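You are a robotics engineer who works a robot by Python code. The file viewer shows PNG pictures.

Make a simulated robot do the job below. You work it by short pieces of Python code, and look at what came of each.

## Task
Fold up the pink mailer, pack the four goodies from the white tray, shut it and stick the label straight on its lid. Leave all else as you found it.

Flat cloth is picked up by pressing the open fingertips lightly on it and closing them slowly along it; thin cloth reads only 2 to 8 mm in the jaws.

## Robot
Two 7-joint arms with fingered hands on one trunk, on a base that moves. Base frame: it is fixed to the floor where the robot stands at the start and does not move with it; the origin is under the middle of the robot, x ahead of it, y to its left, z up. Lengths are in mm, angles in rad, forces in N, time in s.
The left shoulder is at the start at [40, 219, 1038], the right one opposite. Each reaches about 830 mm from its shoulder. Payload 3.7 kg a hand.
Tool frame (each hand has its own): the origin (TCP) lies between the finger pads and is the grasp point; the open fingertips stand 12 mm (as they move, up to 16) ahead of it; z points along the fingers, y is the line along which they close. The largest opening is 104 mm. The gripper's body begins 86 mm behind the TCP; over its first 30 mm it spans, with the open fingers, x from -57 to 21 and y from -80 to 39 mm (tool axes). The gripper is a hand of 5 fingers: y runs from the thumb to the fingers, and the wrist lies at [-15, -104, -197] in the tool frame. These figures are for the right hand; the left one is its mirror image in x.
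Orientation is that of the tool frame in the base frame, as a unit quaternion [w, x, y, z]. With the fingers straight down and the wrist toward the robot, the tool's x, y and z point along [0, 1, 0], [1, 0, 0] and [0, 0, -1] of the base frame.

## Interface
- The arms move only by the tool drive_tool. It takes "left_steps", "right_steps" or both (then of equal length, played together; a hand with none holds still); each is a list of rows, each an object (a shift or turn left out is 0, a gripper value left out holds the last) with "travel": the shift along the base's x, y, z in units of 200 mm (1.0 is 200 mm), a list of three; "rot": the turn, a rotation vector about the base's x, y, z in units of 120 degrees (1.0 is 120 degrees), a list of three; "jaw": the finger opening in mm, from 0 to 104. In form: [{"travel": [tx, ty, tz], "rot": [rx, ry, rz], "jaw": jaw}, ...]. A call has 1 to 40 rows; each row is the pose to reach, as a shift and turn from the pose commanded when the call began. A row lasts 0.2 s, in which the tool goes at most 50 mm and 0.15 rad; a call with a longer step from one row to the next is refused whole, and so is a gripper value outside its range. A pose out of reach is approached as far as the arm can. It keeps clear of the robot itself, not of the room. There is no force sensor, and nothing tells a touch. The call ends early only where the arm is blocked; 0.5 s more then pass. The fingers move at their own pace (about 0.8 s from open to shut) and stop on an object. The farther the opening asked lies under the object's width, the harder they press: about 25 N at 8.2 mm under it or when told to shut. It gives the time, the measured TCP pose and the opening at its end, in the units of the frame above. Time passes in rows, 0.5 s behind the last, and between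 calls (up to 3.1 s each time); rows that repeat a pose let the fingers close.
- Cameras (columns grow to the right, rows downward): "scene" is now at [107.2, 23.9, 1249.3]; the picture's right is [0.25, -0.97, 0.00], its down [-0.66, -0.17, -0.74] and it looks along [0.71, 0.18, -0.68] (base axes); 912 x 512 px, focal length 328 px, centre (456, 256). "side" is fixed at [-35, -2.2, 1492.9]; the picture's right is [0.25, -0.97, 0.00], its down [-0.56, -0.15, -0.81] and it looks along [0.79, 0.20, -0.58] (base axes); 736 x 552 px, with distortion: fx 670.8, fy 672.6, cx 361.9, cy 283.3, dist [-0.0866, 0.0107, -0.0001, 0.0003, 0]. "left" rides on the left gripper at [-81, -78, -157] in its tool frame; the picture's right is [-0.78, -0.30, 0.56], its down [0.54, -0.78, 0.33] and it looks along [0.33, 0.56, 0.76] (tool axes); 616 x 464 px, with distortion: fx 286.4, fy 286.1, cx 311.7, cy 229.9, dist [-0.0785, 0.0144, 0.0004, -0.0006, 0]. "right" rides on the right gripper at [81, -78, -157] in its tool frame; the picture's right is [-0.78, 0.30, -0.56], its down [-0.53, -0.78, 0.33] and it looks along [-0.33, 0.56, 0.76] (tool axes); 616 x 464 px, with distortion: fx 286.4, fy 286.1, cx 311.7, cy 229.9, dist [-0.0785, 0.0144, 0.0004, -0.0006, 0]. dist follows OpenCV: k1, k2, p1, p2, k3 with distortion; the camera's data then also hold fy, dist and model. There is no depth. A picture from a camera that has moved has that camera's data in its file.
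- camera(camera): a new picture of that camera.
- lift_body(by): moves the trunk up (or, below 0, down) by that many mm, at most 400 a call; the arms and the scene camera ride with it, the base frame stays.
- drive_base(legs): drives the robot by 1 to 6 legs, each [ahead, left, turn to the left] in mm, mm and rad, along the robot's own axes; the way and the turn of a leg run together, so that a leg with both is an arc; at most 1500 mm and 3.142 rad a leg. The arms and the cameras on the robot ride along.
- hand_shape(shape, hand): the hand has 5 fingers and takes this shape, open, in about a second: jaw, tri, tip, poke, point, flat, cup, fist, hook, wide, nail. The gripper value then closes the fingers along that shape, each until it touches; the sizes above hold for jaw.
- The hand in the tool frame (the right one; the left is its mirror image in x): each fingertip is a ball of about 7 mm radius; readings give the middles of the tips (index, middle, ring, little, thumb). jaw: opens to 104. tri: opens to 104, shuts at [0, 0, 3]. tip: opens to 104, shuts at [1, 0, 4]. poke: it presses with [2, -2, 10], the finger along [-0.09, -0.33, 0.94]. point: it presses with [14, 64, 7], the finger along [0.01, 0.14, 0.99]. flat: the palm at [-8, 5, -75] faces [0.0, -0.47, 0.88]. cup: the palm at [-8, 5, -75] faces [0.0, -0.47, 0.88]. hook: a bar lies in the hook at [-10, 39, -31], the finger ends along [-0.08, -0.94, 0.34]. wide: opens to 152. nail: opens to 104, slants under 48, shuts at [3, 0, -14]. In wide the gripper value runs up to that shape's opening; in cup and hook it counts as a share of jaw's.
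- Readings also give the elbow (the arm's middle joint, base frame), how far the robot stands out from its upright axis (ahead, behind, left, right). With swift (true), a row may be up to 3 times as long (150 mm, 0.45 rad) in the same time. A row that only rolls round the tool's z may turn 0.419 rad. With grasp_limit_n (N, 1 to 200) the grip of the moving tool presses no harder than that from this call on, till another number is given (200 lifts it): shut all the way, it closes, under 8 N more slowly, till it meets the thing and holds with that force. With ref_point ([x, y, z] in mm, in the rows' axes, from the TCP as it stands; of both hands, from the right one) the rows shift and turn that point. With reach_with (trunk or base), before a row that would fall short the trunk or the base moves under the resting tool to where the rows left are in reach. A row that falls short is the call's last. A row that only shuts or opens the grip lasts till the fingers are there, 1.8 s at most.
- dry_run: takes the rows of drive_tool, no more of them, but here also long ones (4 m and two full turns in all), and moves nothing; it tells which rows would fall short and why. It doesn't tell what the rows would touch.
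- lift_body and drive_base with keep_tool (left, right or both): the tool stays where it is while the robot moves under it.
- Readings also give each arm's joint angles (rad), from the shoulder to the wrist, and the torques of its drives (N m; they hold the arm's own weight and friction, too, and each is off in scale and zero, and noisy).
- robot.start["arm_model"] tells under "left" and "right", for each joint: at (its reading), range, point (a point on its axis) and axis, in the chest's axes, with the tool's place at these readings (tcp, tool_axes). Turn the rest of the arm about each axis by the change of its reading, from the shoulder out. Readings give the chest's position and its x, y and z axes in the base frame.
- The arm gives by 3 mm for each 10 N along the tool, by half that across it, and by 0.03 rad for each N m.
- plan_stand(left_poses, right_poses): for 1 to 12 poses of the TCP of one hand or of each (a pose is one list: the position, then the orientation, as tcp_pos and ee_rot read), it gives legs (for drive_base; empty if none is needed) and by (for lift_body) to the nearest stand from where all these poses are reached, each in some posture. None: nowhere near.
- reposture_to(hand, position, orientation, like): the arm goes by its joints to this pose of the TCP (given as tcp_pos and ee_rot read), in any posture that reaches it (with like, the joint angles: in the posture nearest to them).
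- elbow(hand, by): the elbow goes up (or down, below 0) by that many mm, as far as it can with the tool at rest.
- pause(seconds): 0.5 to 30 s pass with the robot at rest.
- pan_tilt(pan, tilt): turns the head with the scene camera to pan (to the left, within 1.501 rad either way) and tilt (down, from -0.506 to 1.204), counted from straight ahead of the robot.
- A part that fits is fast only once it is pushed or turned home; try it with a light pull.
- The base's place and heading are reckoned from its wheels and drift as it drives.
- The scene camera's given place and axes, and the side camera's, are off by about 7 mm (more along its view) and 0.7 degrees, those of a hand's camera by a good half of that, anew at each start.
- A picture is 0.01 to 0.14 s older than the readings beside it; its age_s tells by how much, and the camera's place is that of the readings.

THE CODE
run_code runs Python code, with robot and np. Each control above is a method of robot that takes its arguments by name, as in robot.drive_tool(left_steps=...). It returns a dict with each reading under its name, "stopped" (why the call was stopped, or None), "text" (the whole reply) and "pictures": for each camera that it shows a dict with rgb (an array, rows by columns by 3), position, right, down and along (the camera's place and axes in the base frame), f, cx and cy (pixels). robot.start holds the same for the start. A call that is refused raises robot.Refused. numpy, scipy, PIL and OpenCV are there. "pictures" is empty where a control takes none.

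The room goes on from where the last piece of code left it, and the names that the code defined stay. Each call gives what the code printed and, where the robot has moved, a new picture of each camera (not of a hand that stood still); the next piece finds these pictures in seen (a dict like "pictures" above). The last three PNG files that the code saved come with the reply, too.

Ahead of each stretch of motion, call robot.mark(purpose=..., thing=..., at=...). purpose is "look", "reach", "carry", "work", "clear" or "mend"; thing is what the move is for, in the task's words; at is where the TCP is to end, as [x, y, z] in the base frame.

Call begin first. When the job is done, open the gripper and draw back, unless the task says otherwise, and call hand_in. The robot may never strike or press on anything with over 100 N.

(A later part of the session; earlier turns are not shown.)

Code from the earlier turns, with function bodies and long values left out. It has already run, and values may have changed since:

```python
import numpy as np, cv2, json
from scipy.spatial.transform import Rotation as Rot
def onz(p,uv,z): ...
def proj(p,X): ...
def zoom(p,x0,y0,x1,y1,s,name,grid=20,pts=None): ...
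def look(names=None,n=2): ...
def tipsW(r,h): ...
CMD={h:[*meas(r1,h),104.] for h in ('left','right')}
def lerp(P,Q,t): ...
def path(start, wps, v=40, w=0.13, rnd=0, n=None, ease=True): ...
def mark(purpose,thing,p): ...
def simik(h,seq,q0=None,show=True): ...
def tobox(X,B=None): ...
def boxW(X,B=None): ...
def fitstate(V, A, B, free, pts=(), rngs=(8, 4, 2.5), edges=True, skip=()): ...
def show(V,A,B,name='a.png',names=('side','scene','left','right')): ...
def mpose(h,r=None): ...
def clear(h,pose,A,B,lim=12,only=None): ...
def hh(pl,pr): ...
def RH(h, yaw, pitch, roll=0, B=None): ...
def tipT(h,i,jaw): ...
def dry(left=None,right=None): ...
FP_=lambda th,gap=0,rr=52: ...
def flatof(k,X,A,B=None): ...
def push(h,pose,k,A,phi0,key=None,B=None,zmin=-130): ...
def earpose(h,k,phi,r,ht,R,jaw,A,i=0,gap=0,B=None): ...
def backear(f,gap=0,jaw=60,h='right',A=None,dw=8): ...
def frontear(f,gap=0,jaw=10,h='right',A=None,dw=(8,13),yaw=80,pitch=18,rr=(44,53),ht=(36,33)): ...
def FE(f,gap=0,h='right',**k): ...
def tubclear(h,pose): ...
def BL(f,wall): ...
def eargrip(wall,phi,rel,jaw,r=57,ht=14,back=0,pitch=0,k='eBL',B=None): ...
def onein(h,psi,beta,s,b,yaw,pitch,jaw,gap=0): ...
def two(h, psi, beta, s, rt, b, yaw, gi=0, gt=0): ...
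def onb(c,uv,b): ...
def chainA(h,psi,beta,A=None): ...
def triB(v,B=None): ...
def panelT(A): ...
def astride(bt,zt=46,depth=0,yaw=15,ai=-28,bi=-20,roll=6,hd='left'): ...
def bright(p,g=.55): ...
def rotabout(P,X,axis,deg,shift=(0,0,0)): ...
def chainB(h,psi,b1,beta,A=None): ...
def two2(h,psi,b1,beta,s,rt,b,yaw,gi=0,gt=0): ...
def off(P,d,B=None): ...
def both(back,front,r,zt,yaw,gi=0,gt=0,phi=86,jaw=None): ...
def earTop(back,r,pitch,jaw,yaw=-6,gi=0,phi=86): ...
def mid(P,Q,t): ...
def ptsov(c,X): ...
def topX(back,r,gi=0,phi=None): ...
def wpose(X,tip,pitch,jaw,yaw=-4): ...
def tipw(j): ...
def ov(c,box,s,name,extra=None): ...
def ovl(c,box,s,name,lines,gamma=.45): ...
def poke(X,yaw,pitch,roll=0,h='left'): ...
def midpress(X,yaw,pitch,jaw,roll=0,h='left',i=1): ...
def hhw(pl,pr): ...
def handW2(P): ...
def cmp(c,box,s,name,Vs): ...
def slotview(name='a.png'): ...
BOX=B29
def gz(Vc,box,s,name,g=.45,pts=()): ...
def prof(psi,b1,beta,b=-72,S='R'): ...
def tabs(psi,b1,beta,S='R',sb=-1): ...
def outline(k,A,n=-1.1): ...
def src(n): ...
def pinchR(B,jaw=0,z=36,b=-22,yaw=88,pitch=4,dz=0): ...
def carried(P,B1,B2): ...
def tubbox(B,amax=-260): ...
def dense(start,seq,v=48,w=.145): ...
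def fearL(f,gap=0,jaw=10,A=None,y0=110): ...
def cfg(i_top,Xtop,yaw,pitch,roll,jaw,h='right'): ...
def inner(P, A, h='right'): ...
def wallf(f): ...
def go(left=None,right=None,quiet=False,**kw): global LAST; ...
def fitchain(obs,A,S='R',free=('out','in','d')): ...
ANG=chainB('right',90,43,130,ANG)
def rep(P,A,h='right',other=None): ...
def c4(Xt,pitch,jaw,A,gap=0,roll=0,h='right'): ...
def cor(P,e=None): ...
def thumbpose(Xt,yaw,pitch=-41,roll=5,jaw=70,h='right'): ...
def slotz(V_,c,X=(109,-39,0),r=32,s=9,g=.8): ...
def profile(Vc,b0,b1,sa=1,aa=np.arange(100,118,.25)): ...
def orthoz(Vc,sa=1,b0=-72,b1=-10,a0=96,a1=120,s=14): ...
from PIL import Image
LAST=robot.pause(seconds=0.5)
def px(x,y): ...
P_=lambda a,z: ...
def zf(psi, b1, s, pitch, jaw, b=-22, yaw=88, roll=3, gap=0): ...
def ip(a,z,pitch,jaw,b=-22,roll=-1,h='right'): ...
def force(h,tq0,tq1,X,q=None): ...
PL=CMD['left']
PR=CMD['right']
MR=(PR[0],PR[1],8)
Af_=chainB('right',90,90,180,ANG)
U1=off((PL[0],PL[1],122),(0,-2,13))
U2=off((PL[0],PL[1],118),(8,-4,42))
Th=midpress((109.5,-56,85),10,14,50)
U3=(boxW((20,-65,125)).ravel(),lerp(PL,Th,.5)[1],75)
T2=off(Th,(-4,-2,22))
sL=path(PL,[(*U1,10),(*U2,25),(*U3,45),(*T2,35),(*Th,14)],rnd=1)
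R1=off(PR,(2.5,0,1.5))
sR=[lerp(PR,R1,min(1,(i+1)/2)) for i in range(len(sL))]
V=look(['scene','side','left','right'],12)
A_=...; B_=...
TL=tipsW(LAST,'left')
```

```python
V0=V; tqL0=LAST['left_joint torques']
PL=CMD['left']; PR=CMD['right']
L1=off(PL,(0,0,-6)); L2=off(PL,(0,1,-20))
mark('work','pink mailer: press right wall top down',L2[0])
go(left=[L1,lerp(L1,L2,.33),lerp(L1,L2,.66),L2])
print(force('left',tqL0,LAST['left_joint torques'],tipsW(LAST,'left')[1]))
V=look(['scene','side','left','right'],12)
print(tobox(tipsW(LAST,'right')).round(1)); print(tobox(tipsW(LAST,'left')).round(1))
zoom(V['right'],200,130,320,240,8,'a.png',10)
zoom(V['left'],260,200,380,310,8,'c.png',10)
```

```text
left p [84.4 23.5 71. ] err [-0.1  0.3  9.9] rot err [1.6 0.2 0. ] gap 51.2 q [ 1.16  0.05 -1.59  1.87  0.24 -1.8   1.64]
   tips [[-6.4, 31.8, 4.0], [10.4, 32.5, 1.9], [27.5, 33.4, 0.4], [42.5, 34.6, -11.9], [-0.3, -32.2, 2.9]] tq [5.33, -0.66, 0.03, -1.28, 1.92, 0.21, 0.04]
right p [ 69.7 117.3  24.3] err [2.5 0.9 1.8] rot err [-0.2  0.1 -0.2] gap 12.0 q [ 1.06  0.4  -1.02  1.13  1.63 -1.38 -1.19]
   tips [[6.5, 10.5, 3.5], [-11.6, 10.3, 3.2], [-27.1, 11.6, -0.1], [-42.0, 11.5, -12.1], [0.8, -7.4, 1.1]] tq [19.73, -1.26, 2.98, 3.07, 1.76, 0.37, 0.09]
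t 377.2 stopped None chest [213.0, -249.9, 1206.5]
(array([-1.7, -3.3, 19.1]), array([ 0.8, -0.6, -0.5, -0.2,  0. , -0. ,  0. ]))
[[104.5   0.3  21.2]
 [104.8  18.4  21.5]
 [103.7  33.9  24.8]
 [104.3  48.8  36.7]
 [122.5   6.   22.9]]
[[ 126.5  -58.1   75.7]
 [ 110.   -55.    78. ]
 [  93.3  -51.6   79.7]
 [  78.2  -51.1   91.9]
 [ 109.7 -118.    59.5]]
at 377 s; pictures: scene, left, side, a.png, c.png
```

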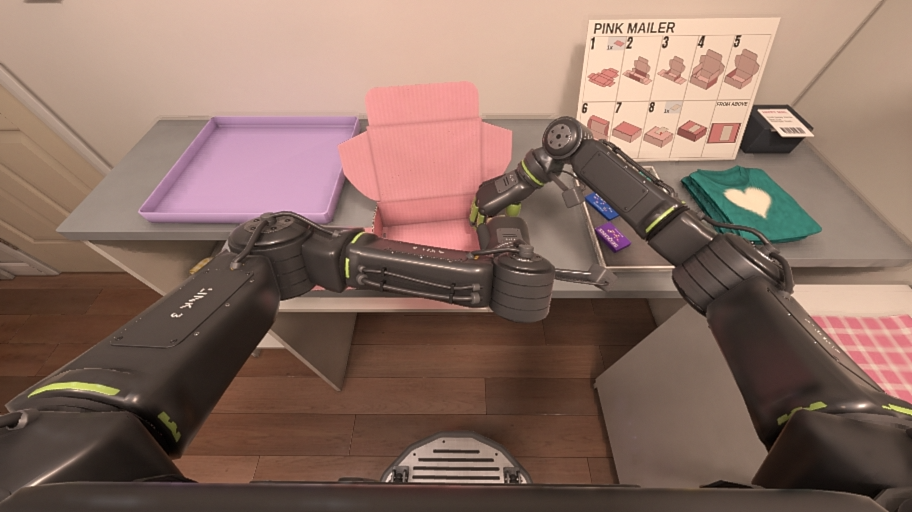

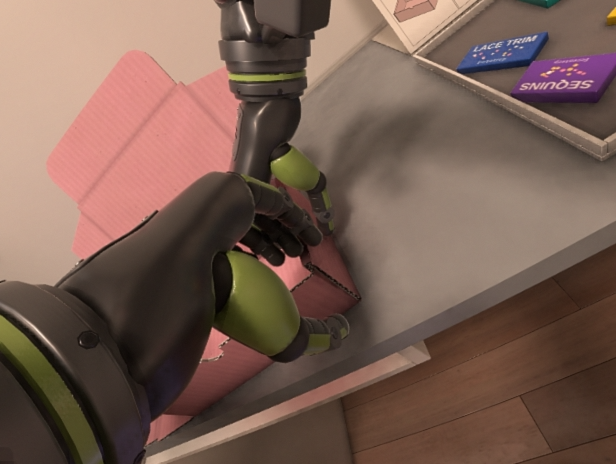

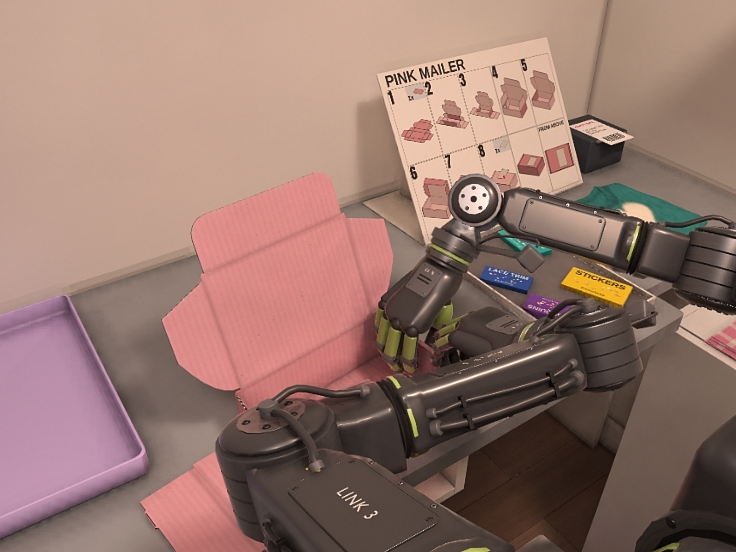

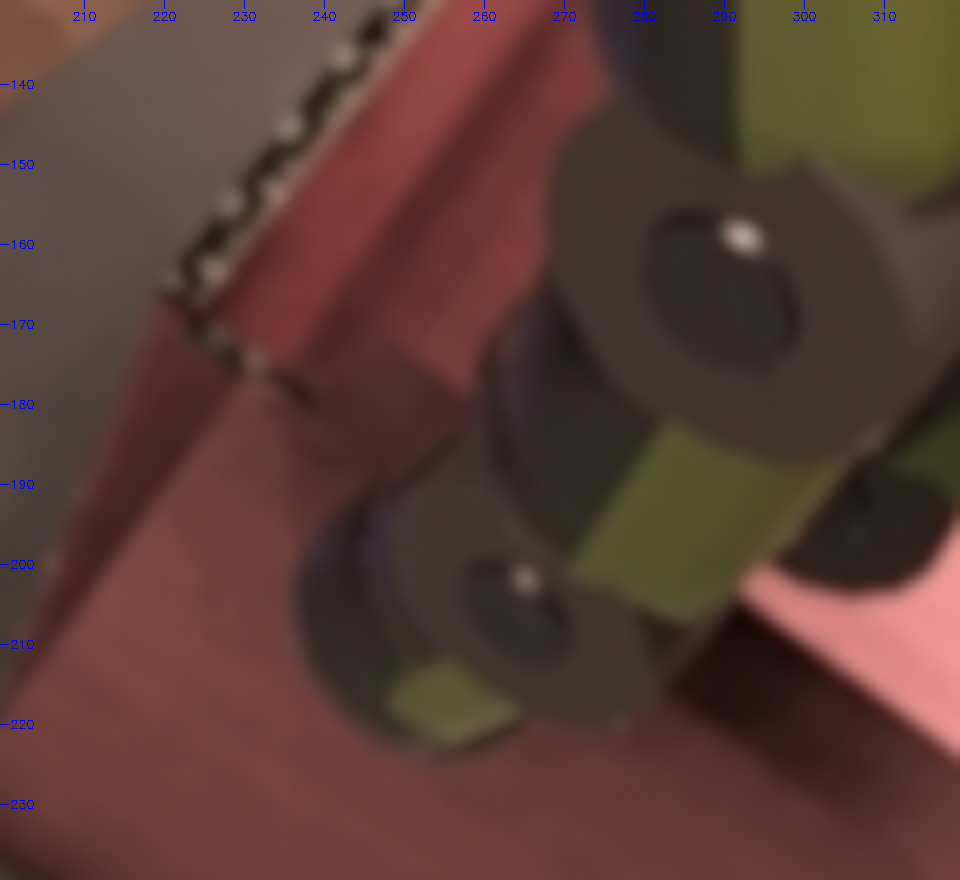

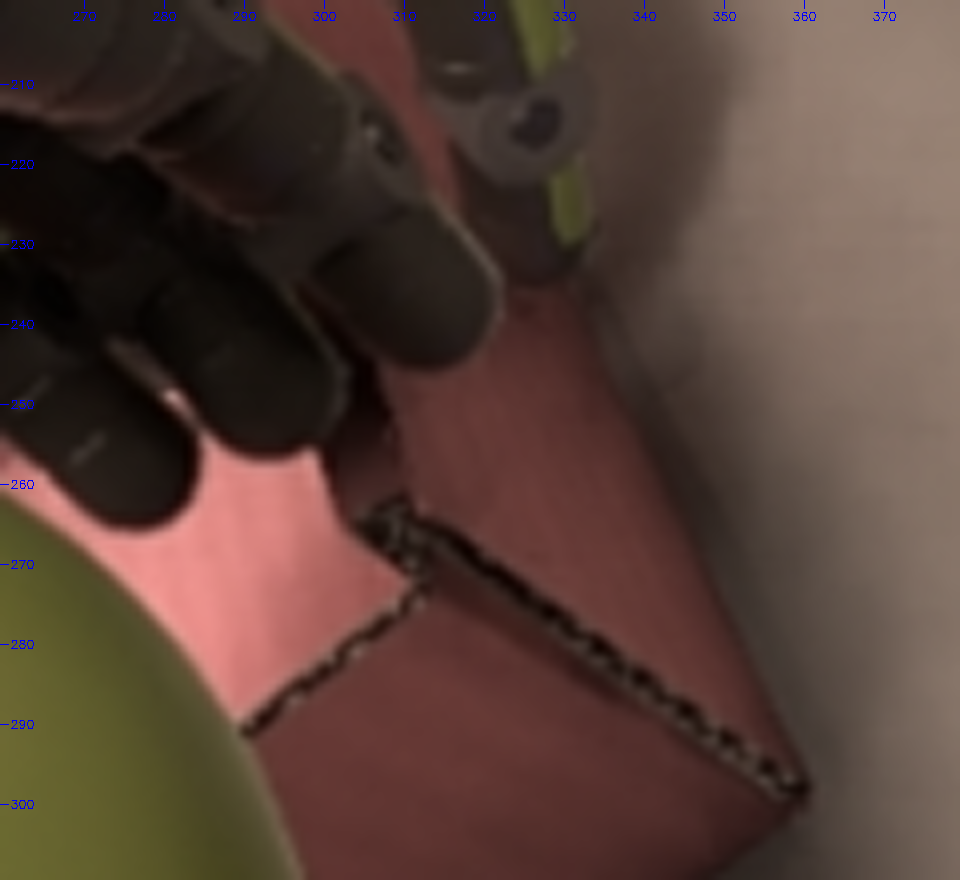

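```python
V1=V; PR=CMD['right']
go(right=[PR,PR],grasp_limit_n=6,quiet=True)
L3=off(L2,(-.5,1.5,-11))
mark('work','pink mailer: press right wall top home',L3[0])
go(left=[lerp(L2,L3,.33),lerp(L2,L3,.66),L3])
print(force('left',tqL0,LAST['left_joint torques'],tipsW(LAST,'left')[1]))
V=look(['scene','side','left','right'],12)
print(tobox(tipsW(LAST,'right')).round(1)); print(tobox(tipsW(LAST,'left')).round(1))
Image.fromarray(np.hstack([gz(v['right'],(212,155,262,200),10,None,g=.7) for v in (V0,V1,V)])).save('a.png')
Image.fromarray(np.hstack([gz(v['left'],(285,240,335,285),10,None,g=.7) for v in (V0,V1,V)])).save('c.png')
```

```text
left p [85.1 23.2 68.8] err [ 1.4 -1.4 18.7] rot err [ 3.1 -0.1  0.3] gap 51.3 q [ 1.15  0.05 -1.6   1.86  0.21 -1.8   1.65]
   tips [[-6.4, 31.8, 4.0], [10.8, 31.8, 2.0], [27.5, 33.4, 0.4], [42.5, 34.6, -11.9], [-0.3, -32.2, 2.9]] tq [-0.82, 2.81, -3.79, -3.9, 4.2, 0.63, -0.01]
right p [ 68.7 115.5  26.2] err [ 1.5 -0.8  3.7] rot err [-0.2  0.1 -0.1] gap 11.1 q [ 1.06  0.4  -1.02  1.12  1.64 -1.38 -1.2 ]
   tips [[5.8, 11.0, 4.3], [-11.6, 10.3, 3.2], [-26.3, 9.7, 0.8], [-41.3, 10.1, -11.2], [-0.7, -10.7, 2.3]] tq [18.86, -0.55, 2.77, 3.23, 1.74, 0.26, 0.21]
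t 379.1 stopped None chest [209.6, -250.9, 1207.8]
(array([-3.4, -7.7, 35.2]), array([ 0.3,  0.2, -0.3,  0.1, -0. ,  0. , -0. ]))
[[102.8  -0.6  22.3]
 [103.5  16.8  23.4]
 [104.2  31.5  25.7]
 [104.3  46.6  37.7]
 [124.5   5.9  23.5]]
[[ 127.1  -58.5   74.3]
 [ 110.   -56.2   76.2]
 [  93.7  -52.3   78.2]
 [  78.5  -52.2   90.3]
 [ 110.7 -118.1   56.6]]
at 379 s; pictures: scene, side, a.png, c.png
```

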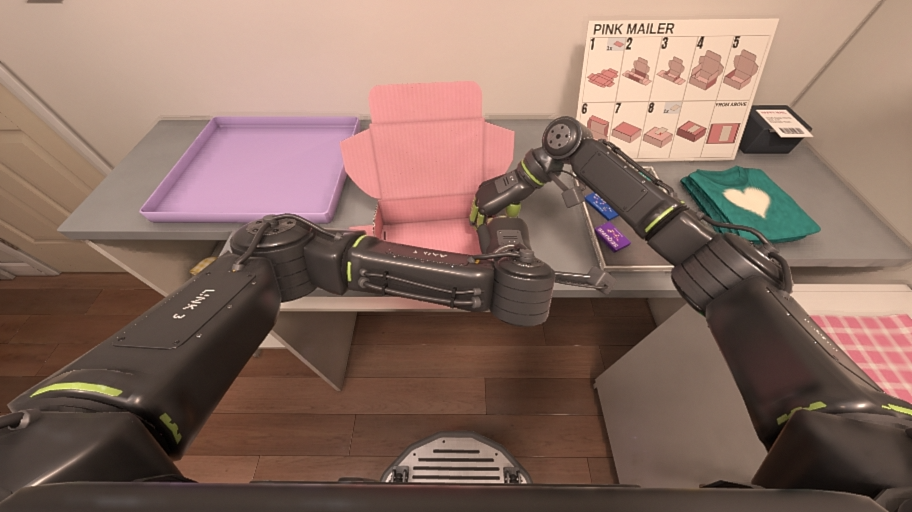

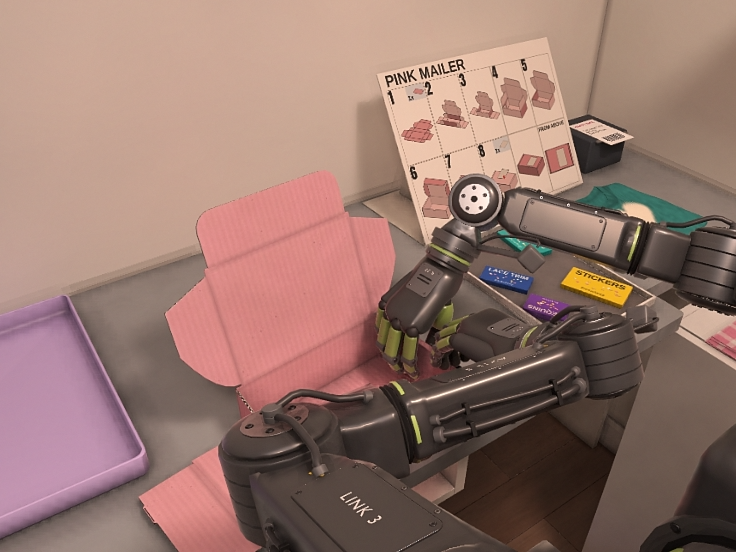

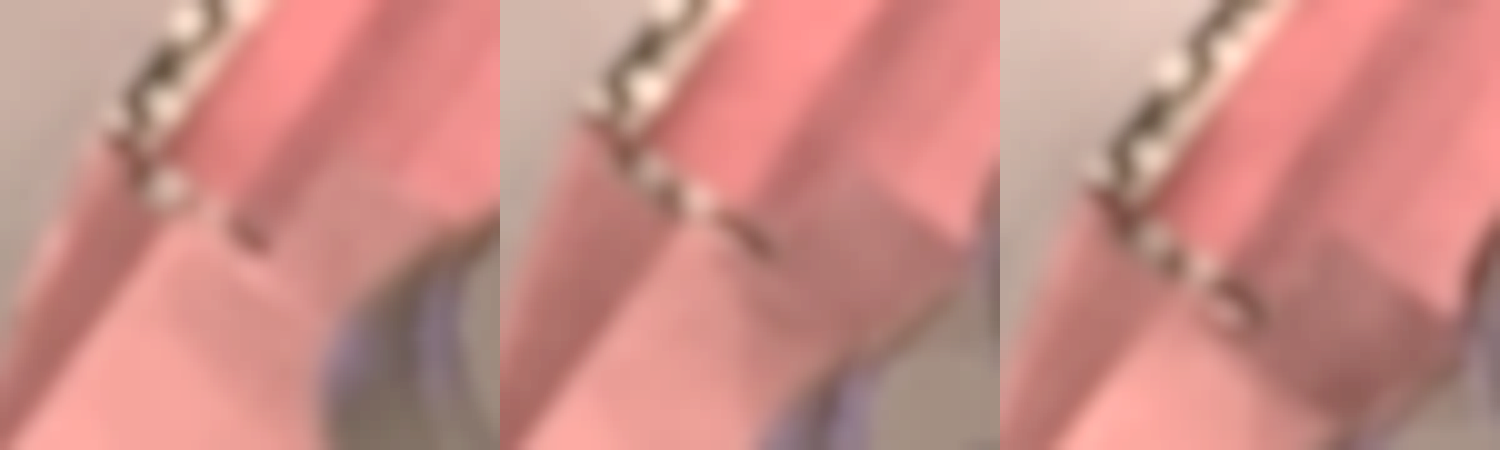

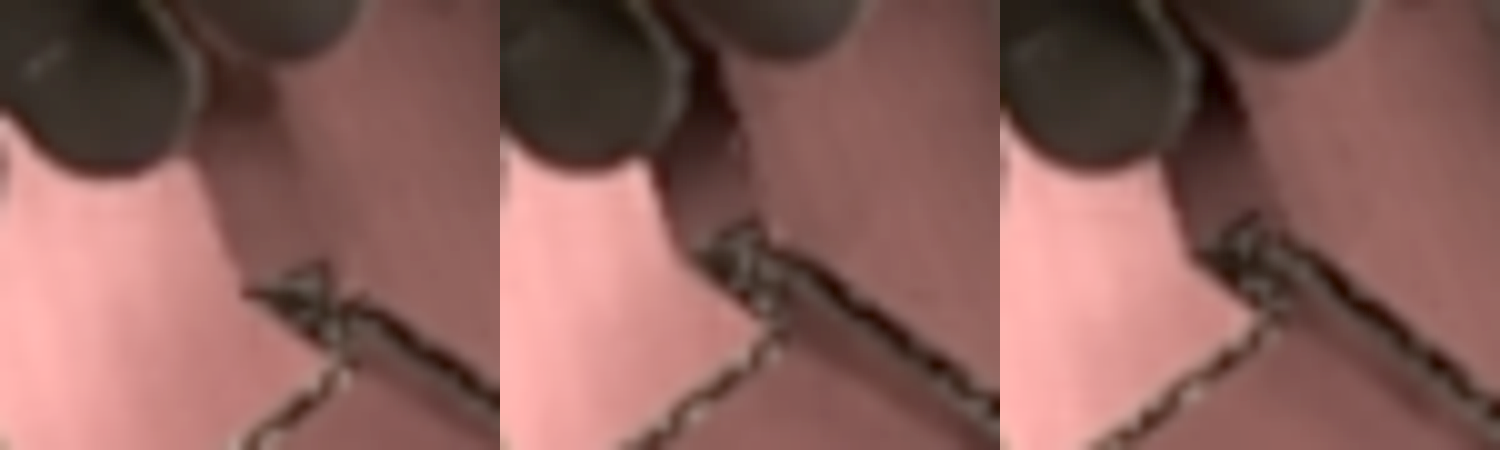

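```python
V2=V; PR=CMD['right']
Ro=off((PR[0],PR[1],26),(-1.5,0,1))
mark('clear','pink mailer: let go of the right wall',Ro[0])
go(right=[lerp(PR,Ro,.5),Ro],grasp_limit_n=200,quiet=True)
V3=look(['scene','side','left','right'],8)
L4=off(PL,(-1,0,-6)); L5=off(PL,(-1,0,8))
go(left=[lerp(L3,L4,.25),lerp(L3,L4,.5),lerp(L3,L4,.75),L4,L5])
V=look(['scene','side','left','right'],12)
print(tobox(tipsW(LAST,'right')).round(1)); print(tobox(tipsW(LAST,'left')).round(1))
Image.fromarray(np.hstack([gz(v['right'],(212,155,262,200),10,None,g=.7) for v in (V2,V3,V)])).save('a.png')
Image.fromarray(np.hstack([gz(v['left'],(280,235,360,305),6,None,g=.7) for v in (V2,V3,V)])).save('c.png')
zoom(V['side'],370,320,470,400,9,'b.png',10)
```

```text
left p [83.8 21.7 88.4] err [ 0.1 -0.3 -0.7] rot err [-0.   0.3 -0. ] gap 51.2 q [ 1.18  0.05 -1.54  1.9   0.3  -1.84  1.61]
   tips [[-6.4, 31.8, 4.0], [10.9, 33.4, 3.1], [27.5, 33.4, 0.4], [42.5, 34.6, -11.9], [-0.3, -32.2, 2.9]] tq [12.1, -1.98, 5.46, 1.95, -1.01, -0.02, 0.02]
right p [ 67.4 119.9  24.5] err [1.7 3.7 1. ] rot err [-0.2  0.1 -0.2] gap 24.5 q [ 1.06  0.39 -1.02  1.13  1.63 -1.38 -1.19]
   tips [[6.0, 19.8, 3.4], [-10.6, 19.9, 3.1], [-28.3, 19.7, 0.2], [-41.9, 22.8, -11.7], [-0.6, -20.2, 2.9]] tq [19.37, 0.35, 2.78, 2.82, 1.08, 0.57, 0.04]
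t 383.2 stopped None chest [215.0, -247.3, 1209.3]
[[ 93.4   3.8  21.9]
 [ 93.3  20.4  22.1]
 [ 93.7  38.1  25. ]
 [ 91.   51.7  37. ]
 [133.4  10.3  20.8]]
[[ 125.7  -59.6   92.2]
 [ 108.9  -55.2   93.5]
 [  92.5  -53.    96.2]
 [  77.4  -52.2  108.5]
 [ 108.8 -119.9   77.8]]
at 383 s; pictures: scene, right, left, side, a.png, c.png, b.png
```

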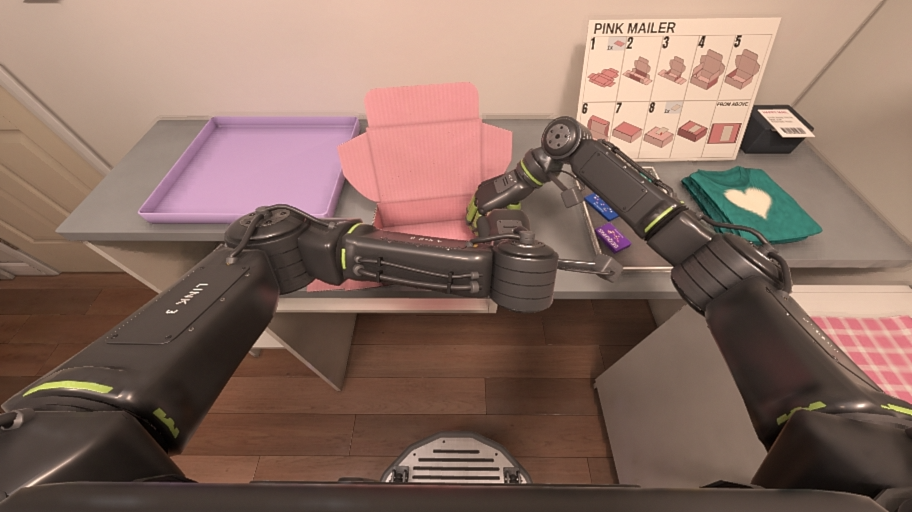

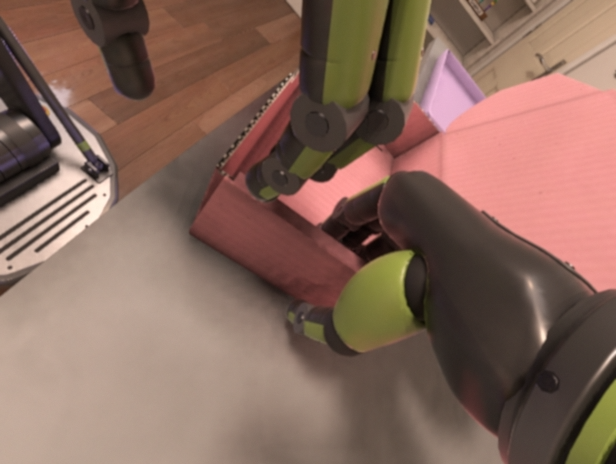

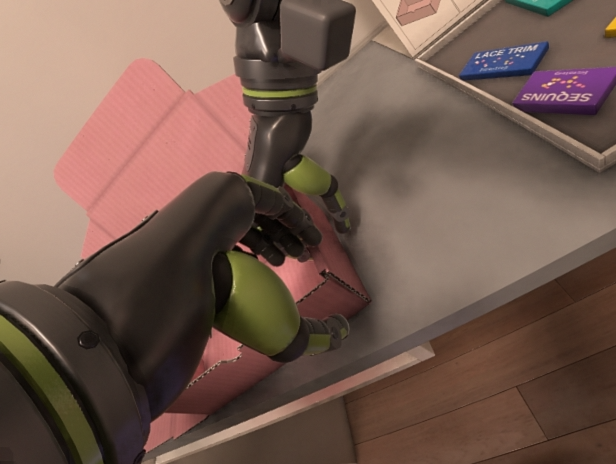

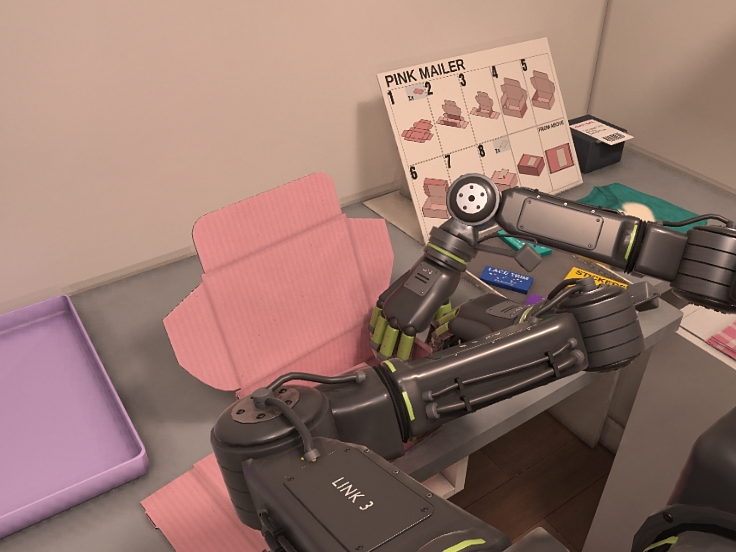

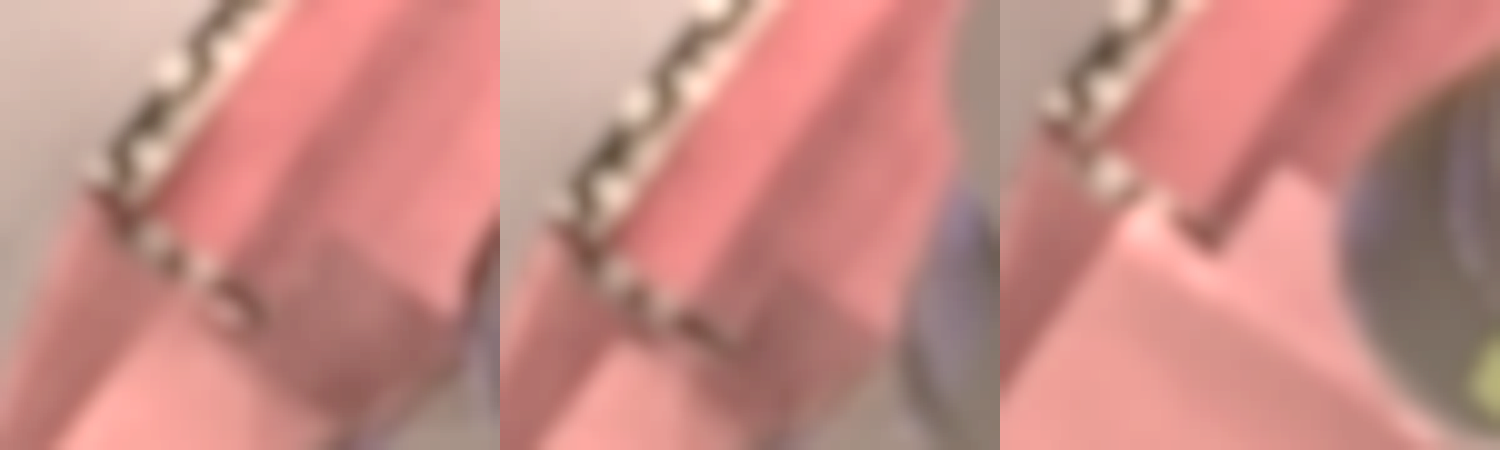

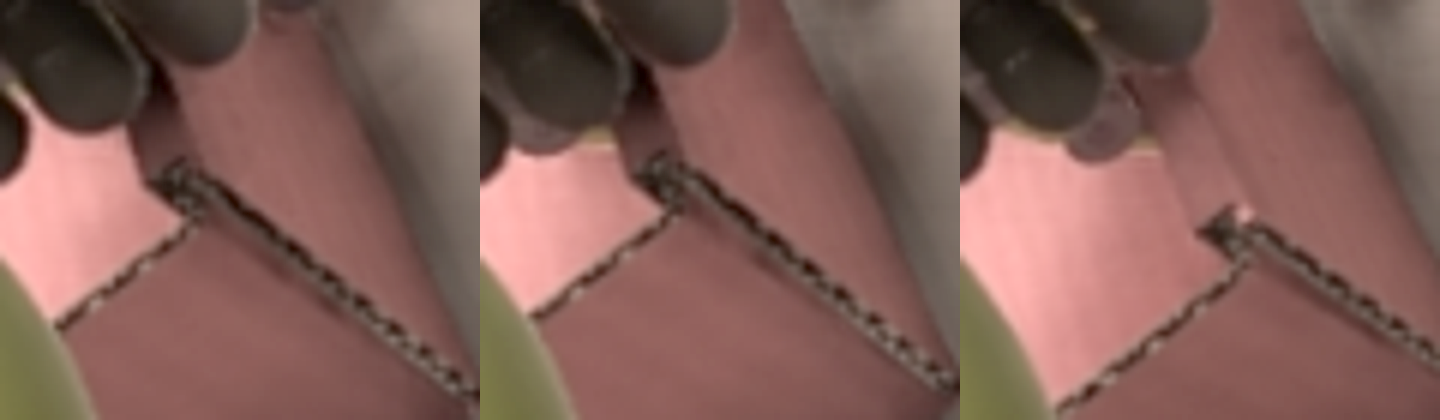

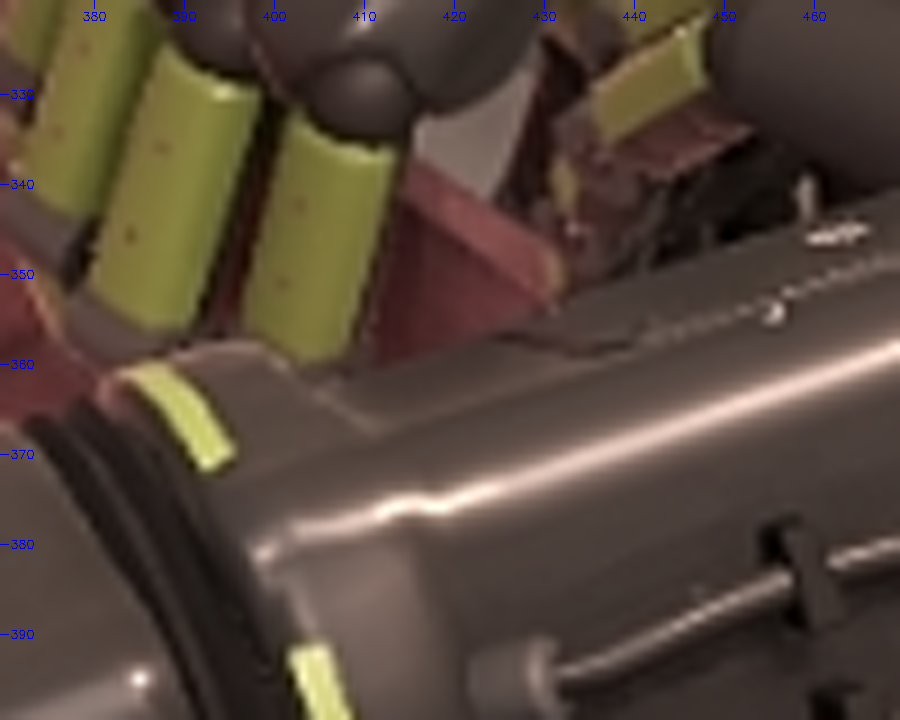

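```python
PL=CMD['left']
Lw=(boxW((-55,-45,125)).ravel(),RH('left',-4,10,0),60)
sL=path(PL,[(*off(PL,(-22,-4,24)),30),(*Lw,45)],rnd=1)
print([clear('left',p,Af_,BOX,10) for p in sL])
mark('clear','pink mailer: lift off the right wall top',Lw[0])
go(left=sL)
V=look(['scene','side','left','right'],14)
A_,B_=fitstate(V,{**ANG,'back':91,'lid':-12,'front':84},BOX,['front','back','lid','x','y','yaw'],skip=('eFR','eBR','eBL','spR','inR','outR','eFL'),rngs=(12,8,4,2.5))
show(V,chainB('right',90,90,180,A_),B_,'a.png')
```

```text
[{}, {}, {}, {}, {}, {}]
left p [-93.7  37.2 124.3] err [-3.6 -1.8 -0.7] rot err [ 0.1 -0.3  0.1] gap 59.3 q [ 1.19  0.52 -1.35  2.22  0.47 -1.93  1.61]
   tips [[-6.6, 37.6, 4.4], [11.1, 37.5, 4.0], [27.2, 38.0, 0.3], [42.2, 38.9, -12.3], [0.6, -37.9, 2.8]] tq [12.8, -0.48, 5.22, 0.82, -0.81, -0.14, -0.01]
right p [ 66.3 120.1  24.8] err [0.6 3.9 1.3] rot err [-0.3  0.2 -0.2] gap 24.5 q [ 1.06  0.4  -1.02  1.13  1.63 -1.38 -1.19]
   tips [[6.0, 19.8, 3.4], [-10.6, 19.9, 3.1], [-28.3, 19.7, 0.2], [-41.9, 22.8, -11.7], [-0.6, -20.2, 2.9]] tq [19.95, 0.01, 2.92, 2.27, 1.03, 0.56, 0.03]
t 384.9 stopped None chest [213.9, -247.0, 1206.5]
fit {'front': 85.8, 'back': 84.6, 'lid': -16.5, 'x': -43.1, 'y': 99.3, 'yaw': 7.9} {'dustR': 55, 'tuck': 101, 'front': 45, 'inL': 34, 'dustL': 65} pts
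at 385 s; pictures: scene, left, side, a.png
```

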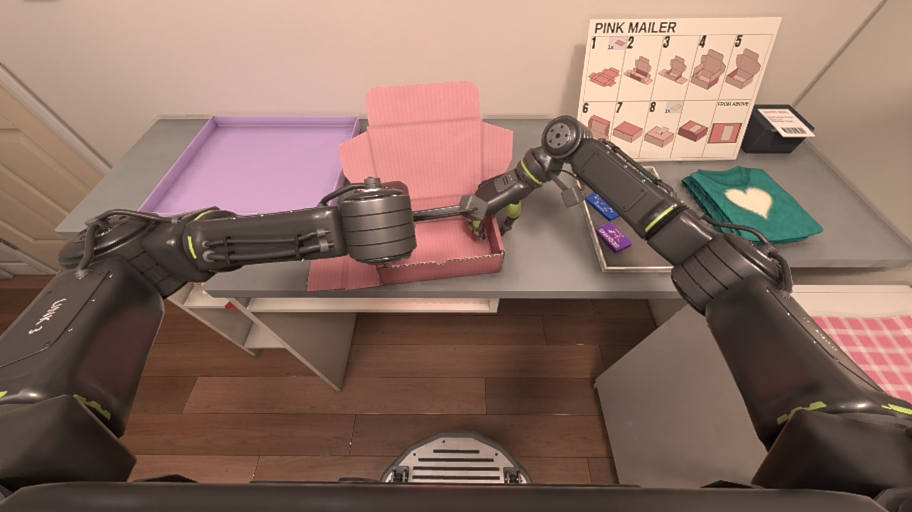

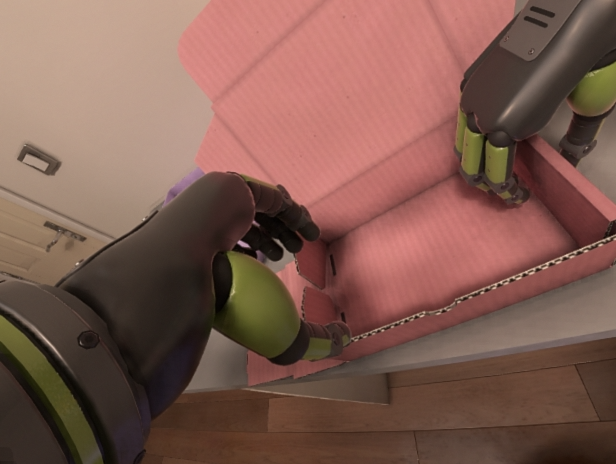

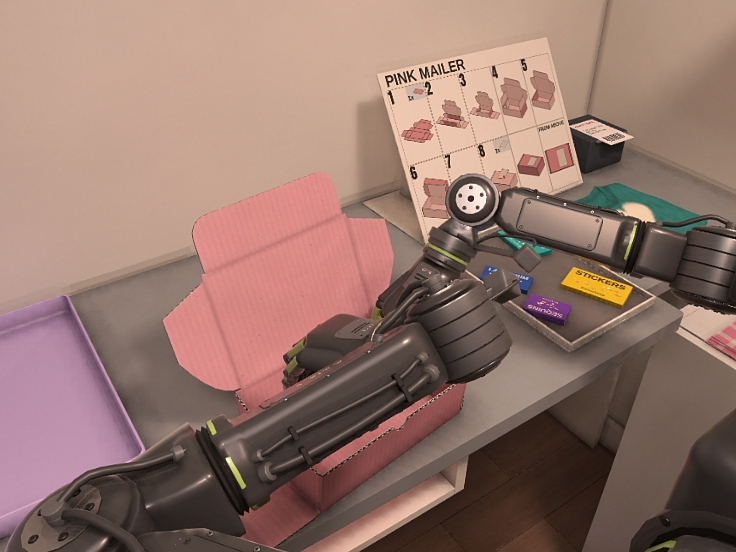

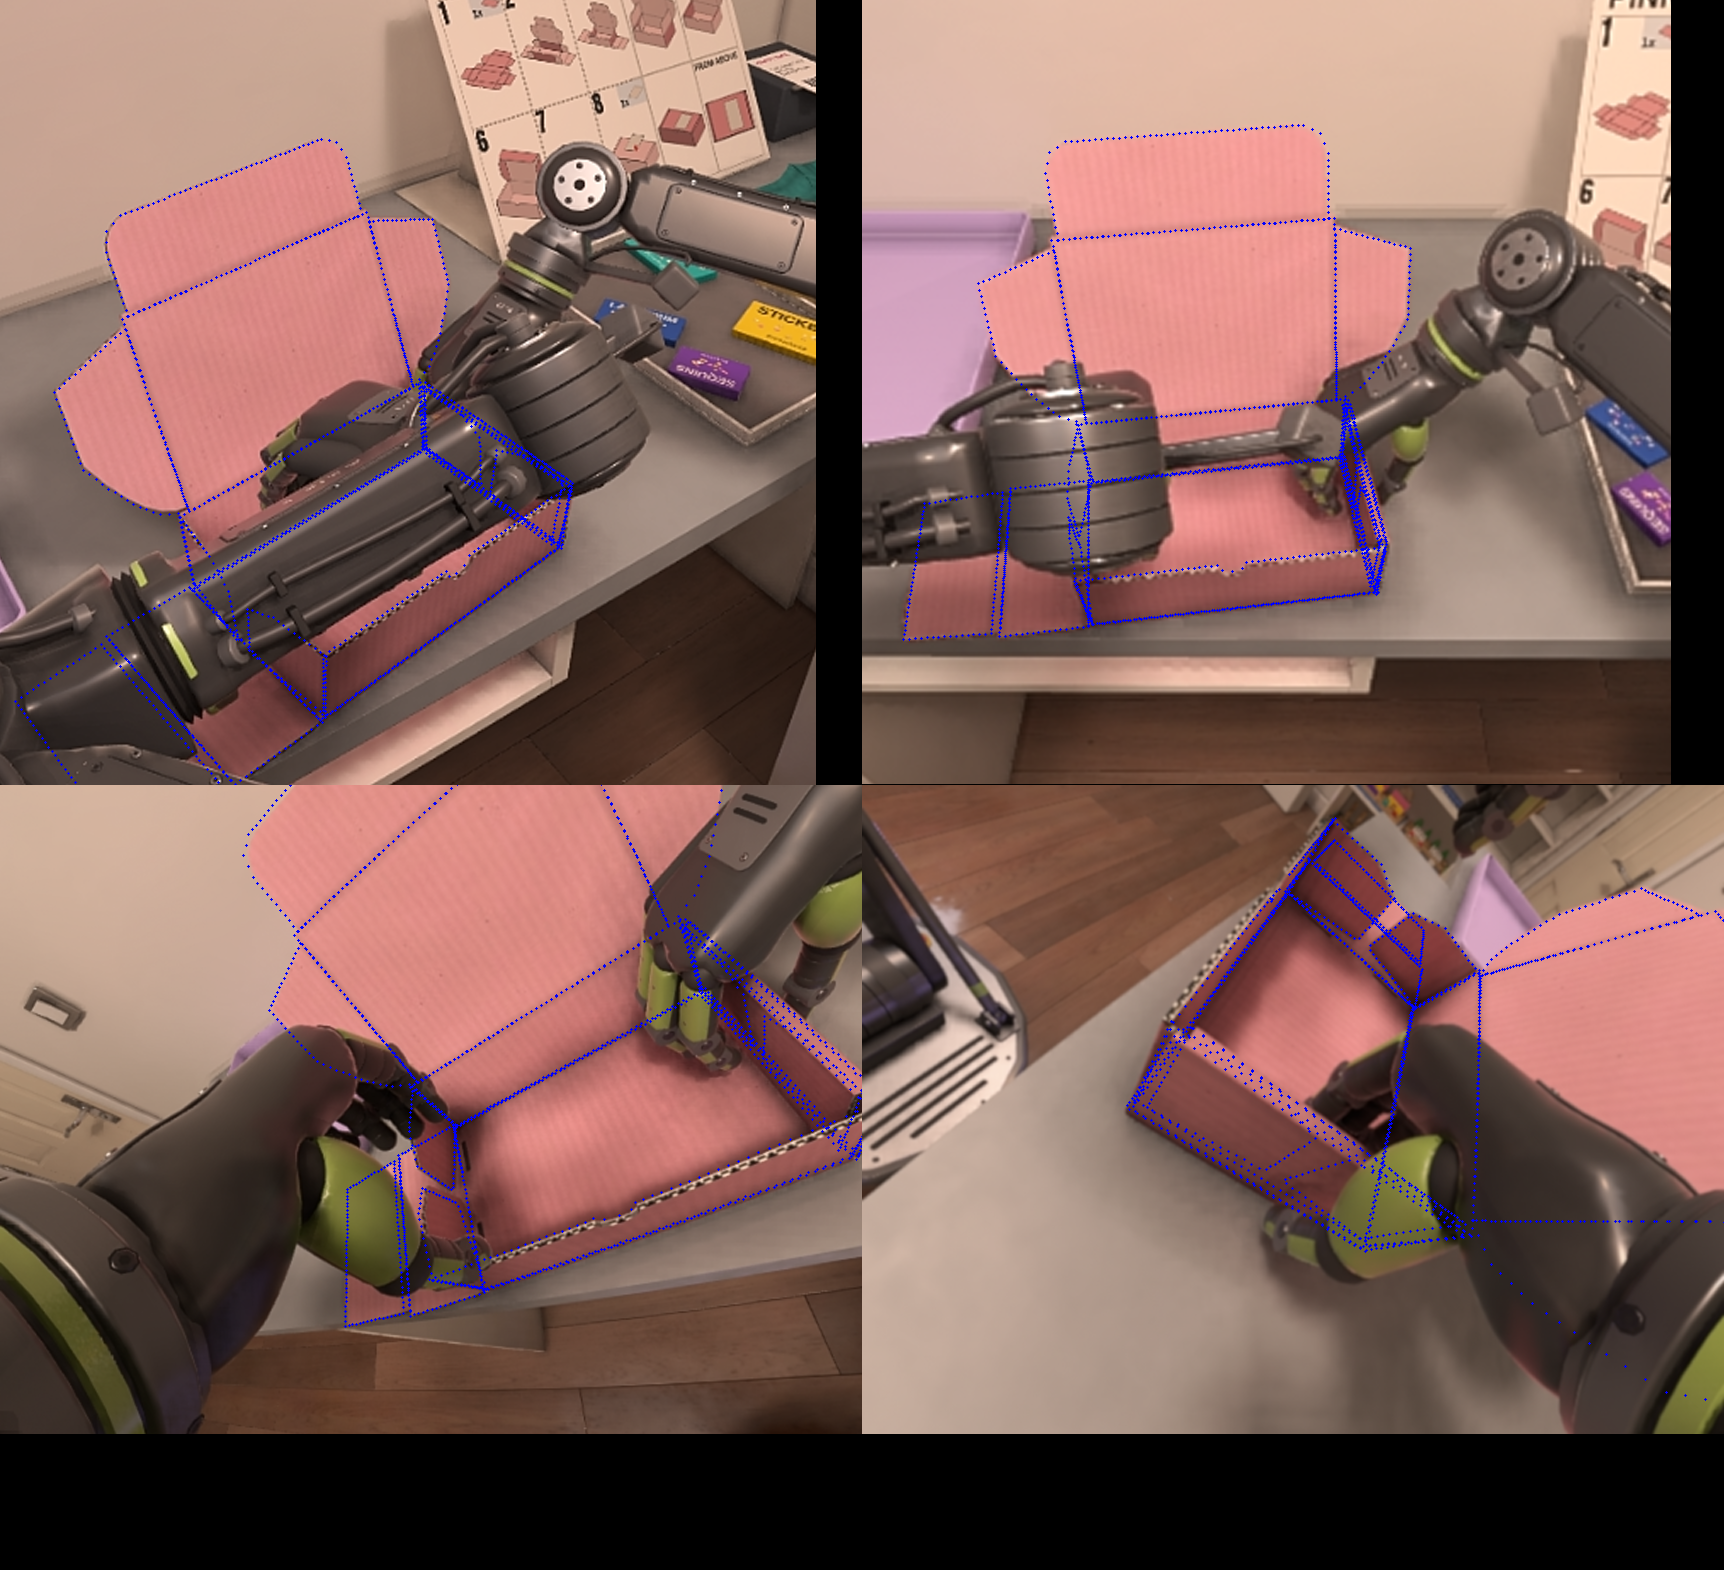

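```python
ANG.update(back=A_['back'],lid=A_['lid'],front=83); BOX[:]=B_
gz(V['left'],(480,130,616,270),7,'a.png',g=.6,pts=[([(108.4,-71,0),(108.4,71,0)],(0,255,0)),([(108.4,-71,70),(108.4,71,70)],(0,255,255))]);
gz(V['left'],(480,130,616,270),7,'b.png',g=.6);
zoom(V['scene'],465,205,520,280,13,'c.png',5)
print(tobox(tipsW(LAST,'right')).round(1))
```

```text
[[ 91.4  -0.8  22.2]
 [ 91.   15.8  22.4]
 [ 90.9  33.5  25.2]
 [ 88.   47.1  37.2]
 [131.3   6.6  21.1]]
at 385 s; pictures: a.png, b.png, c.png
```

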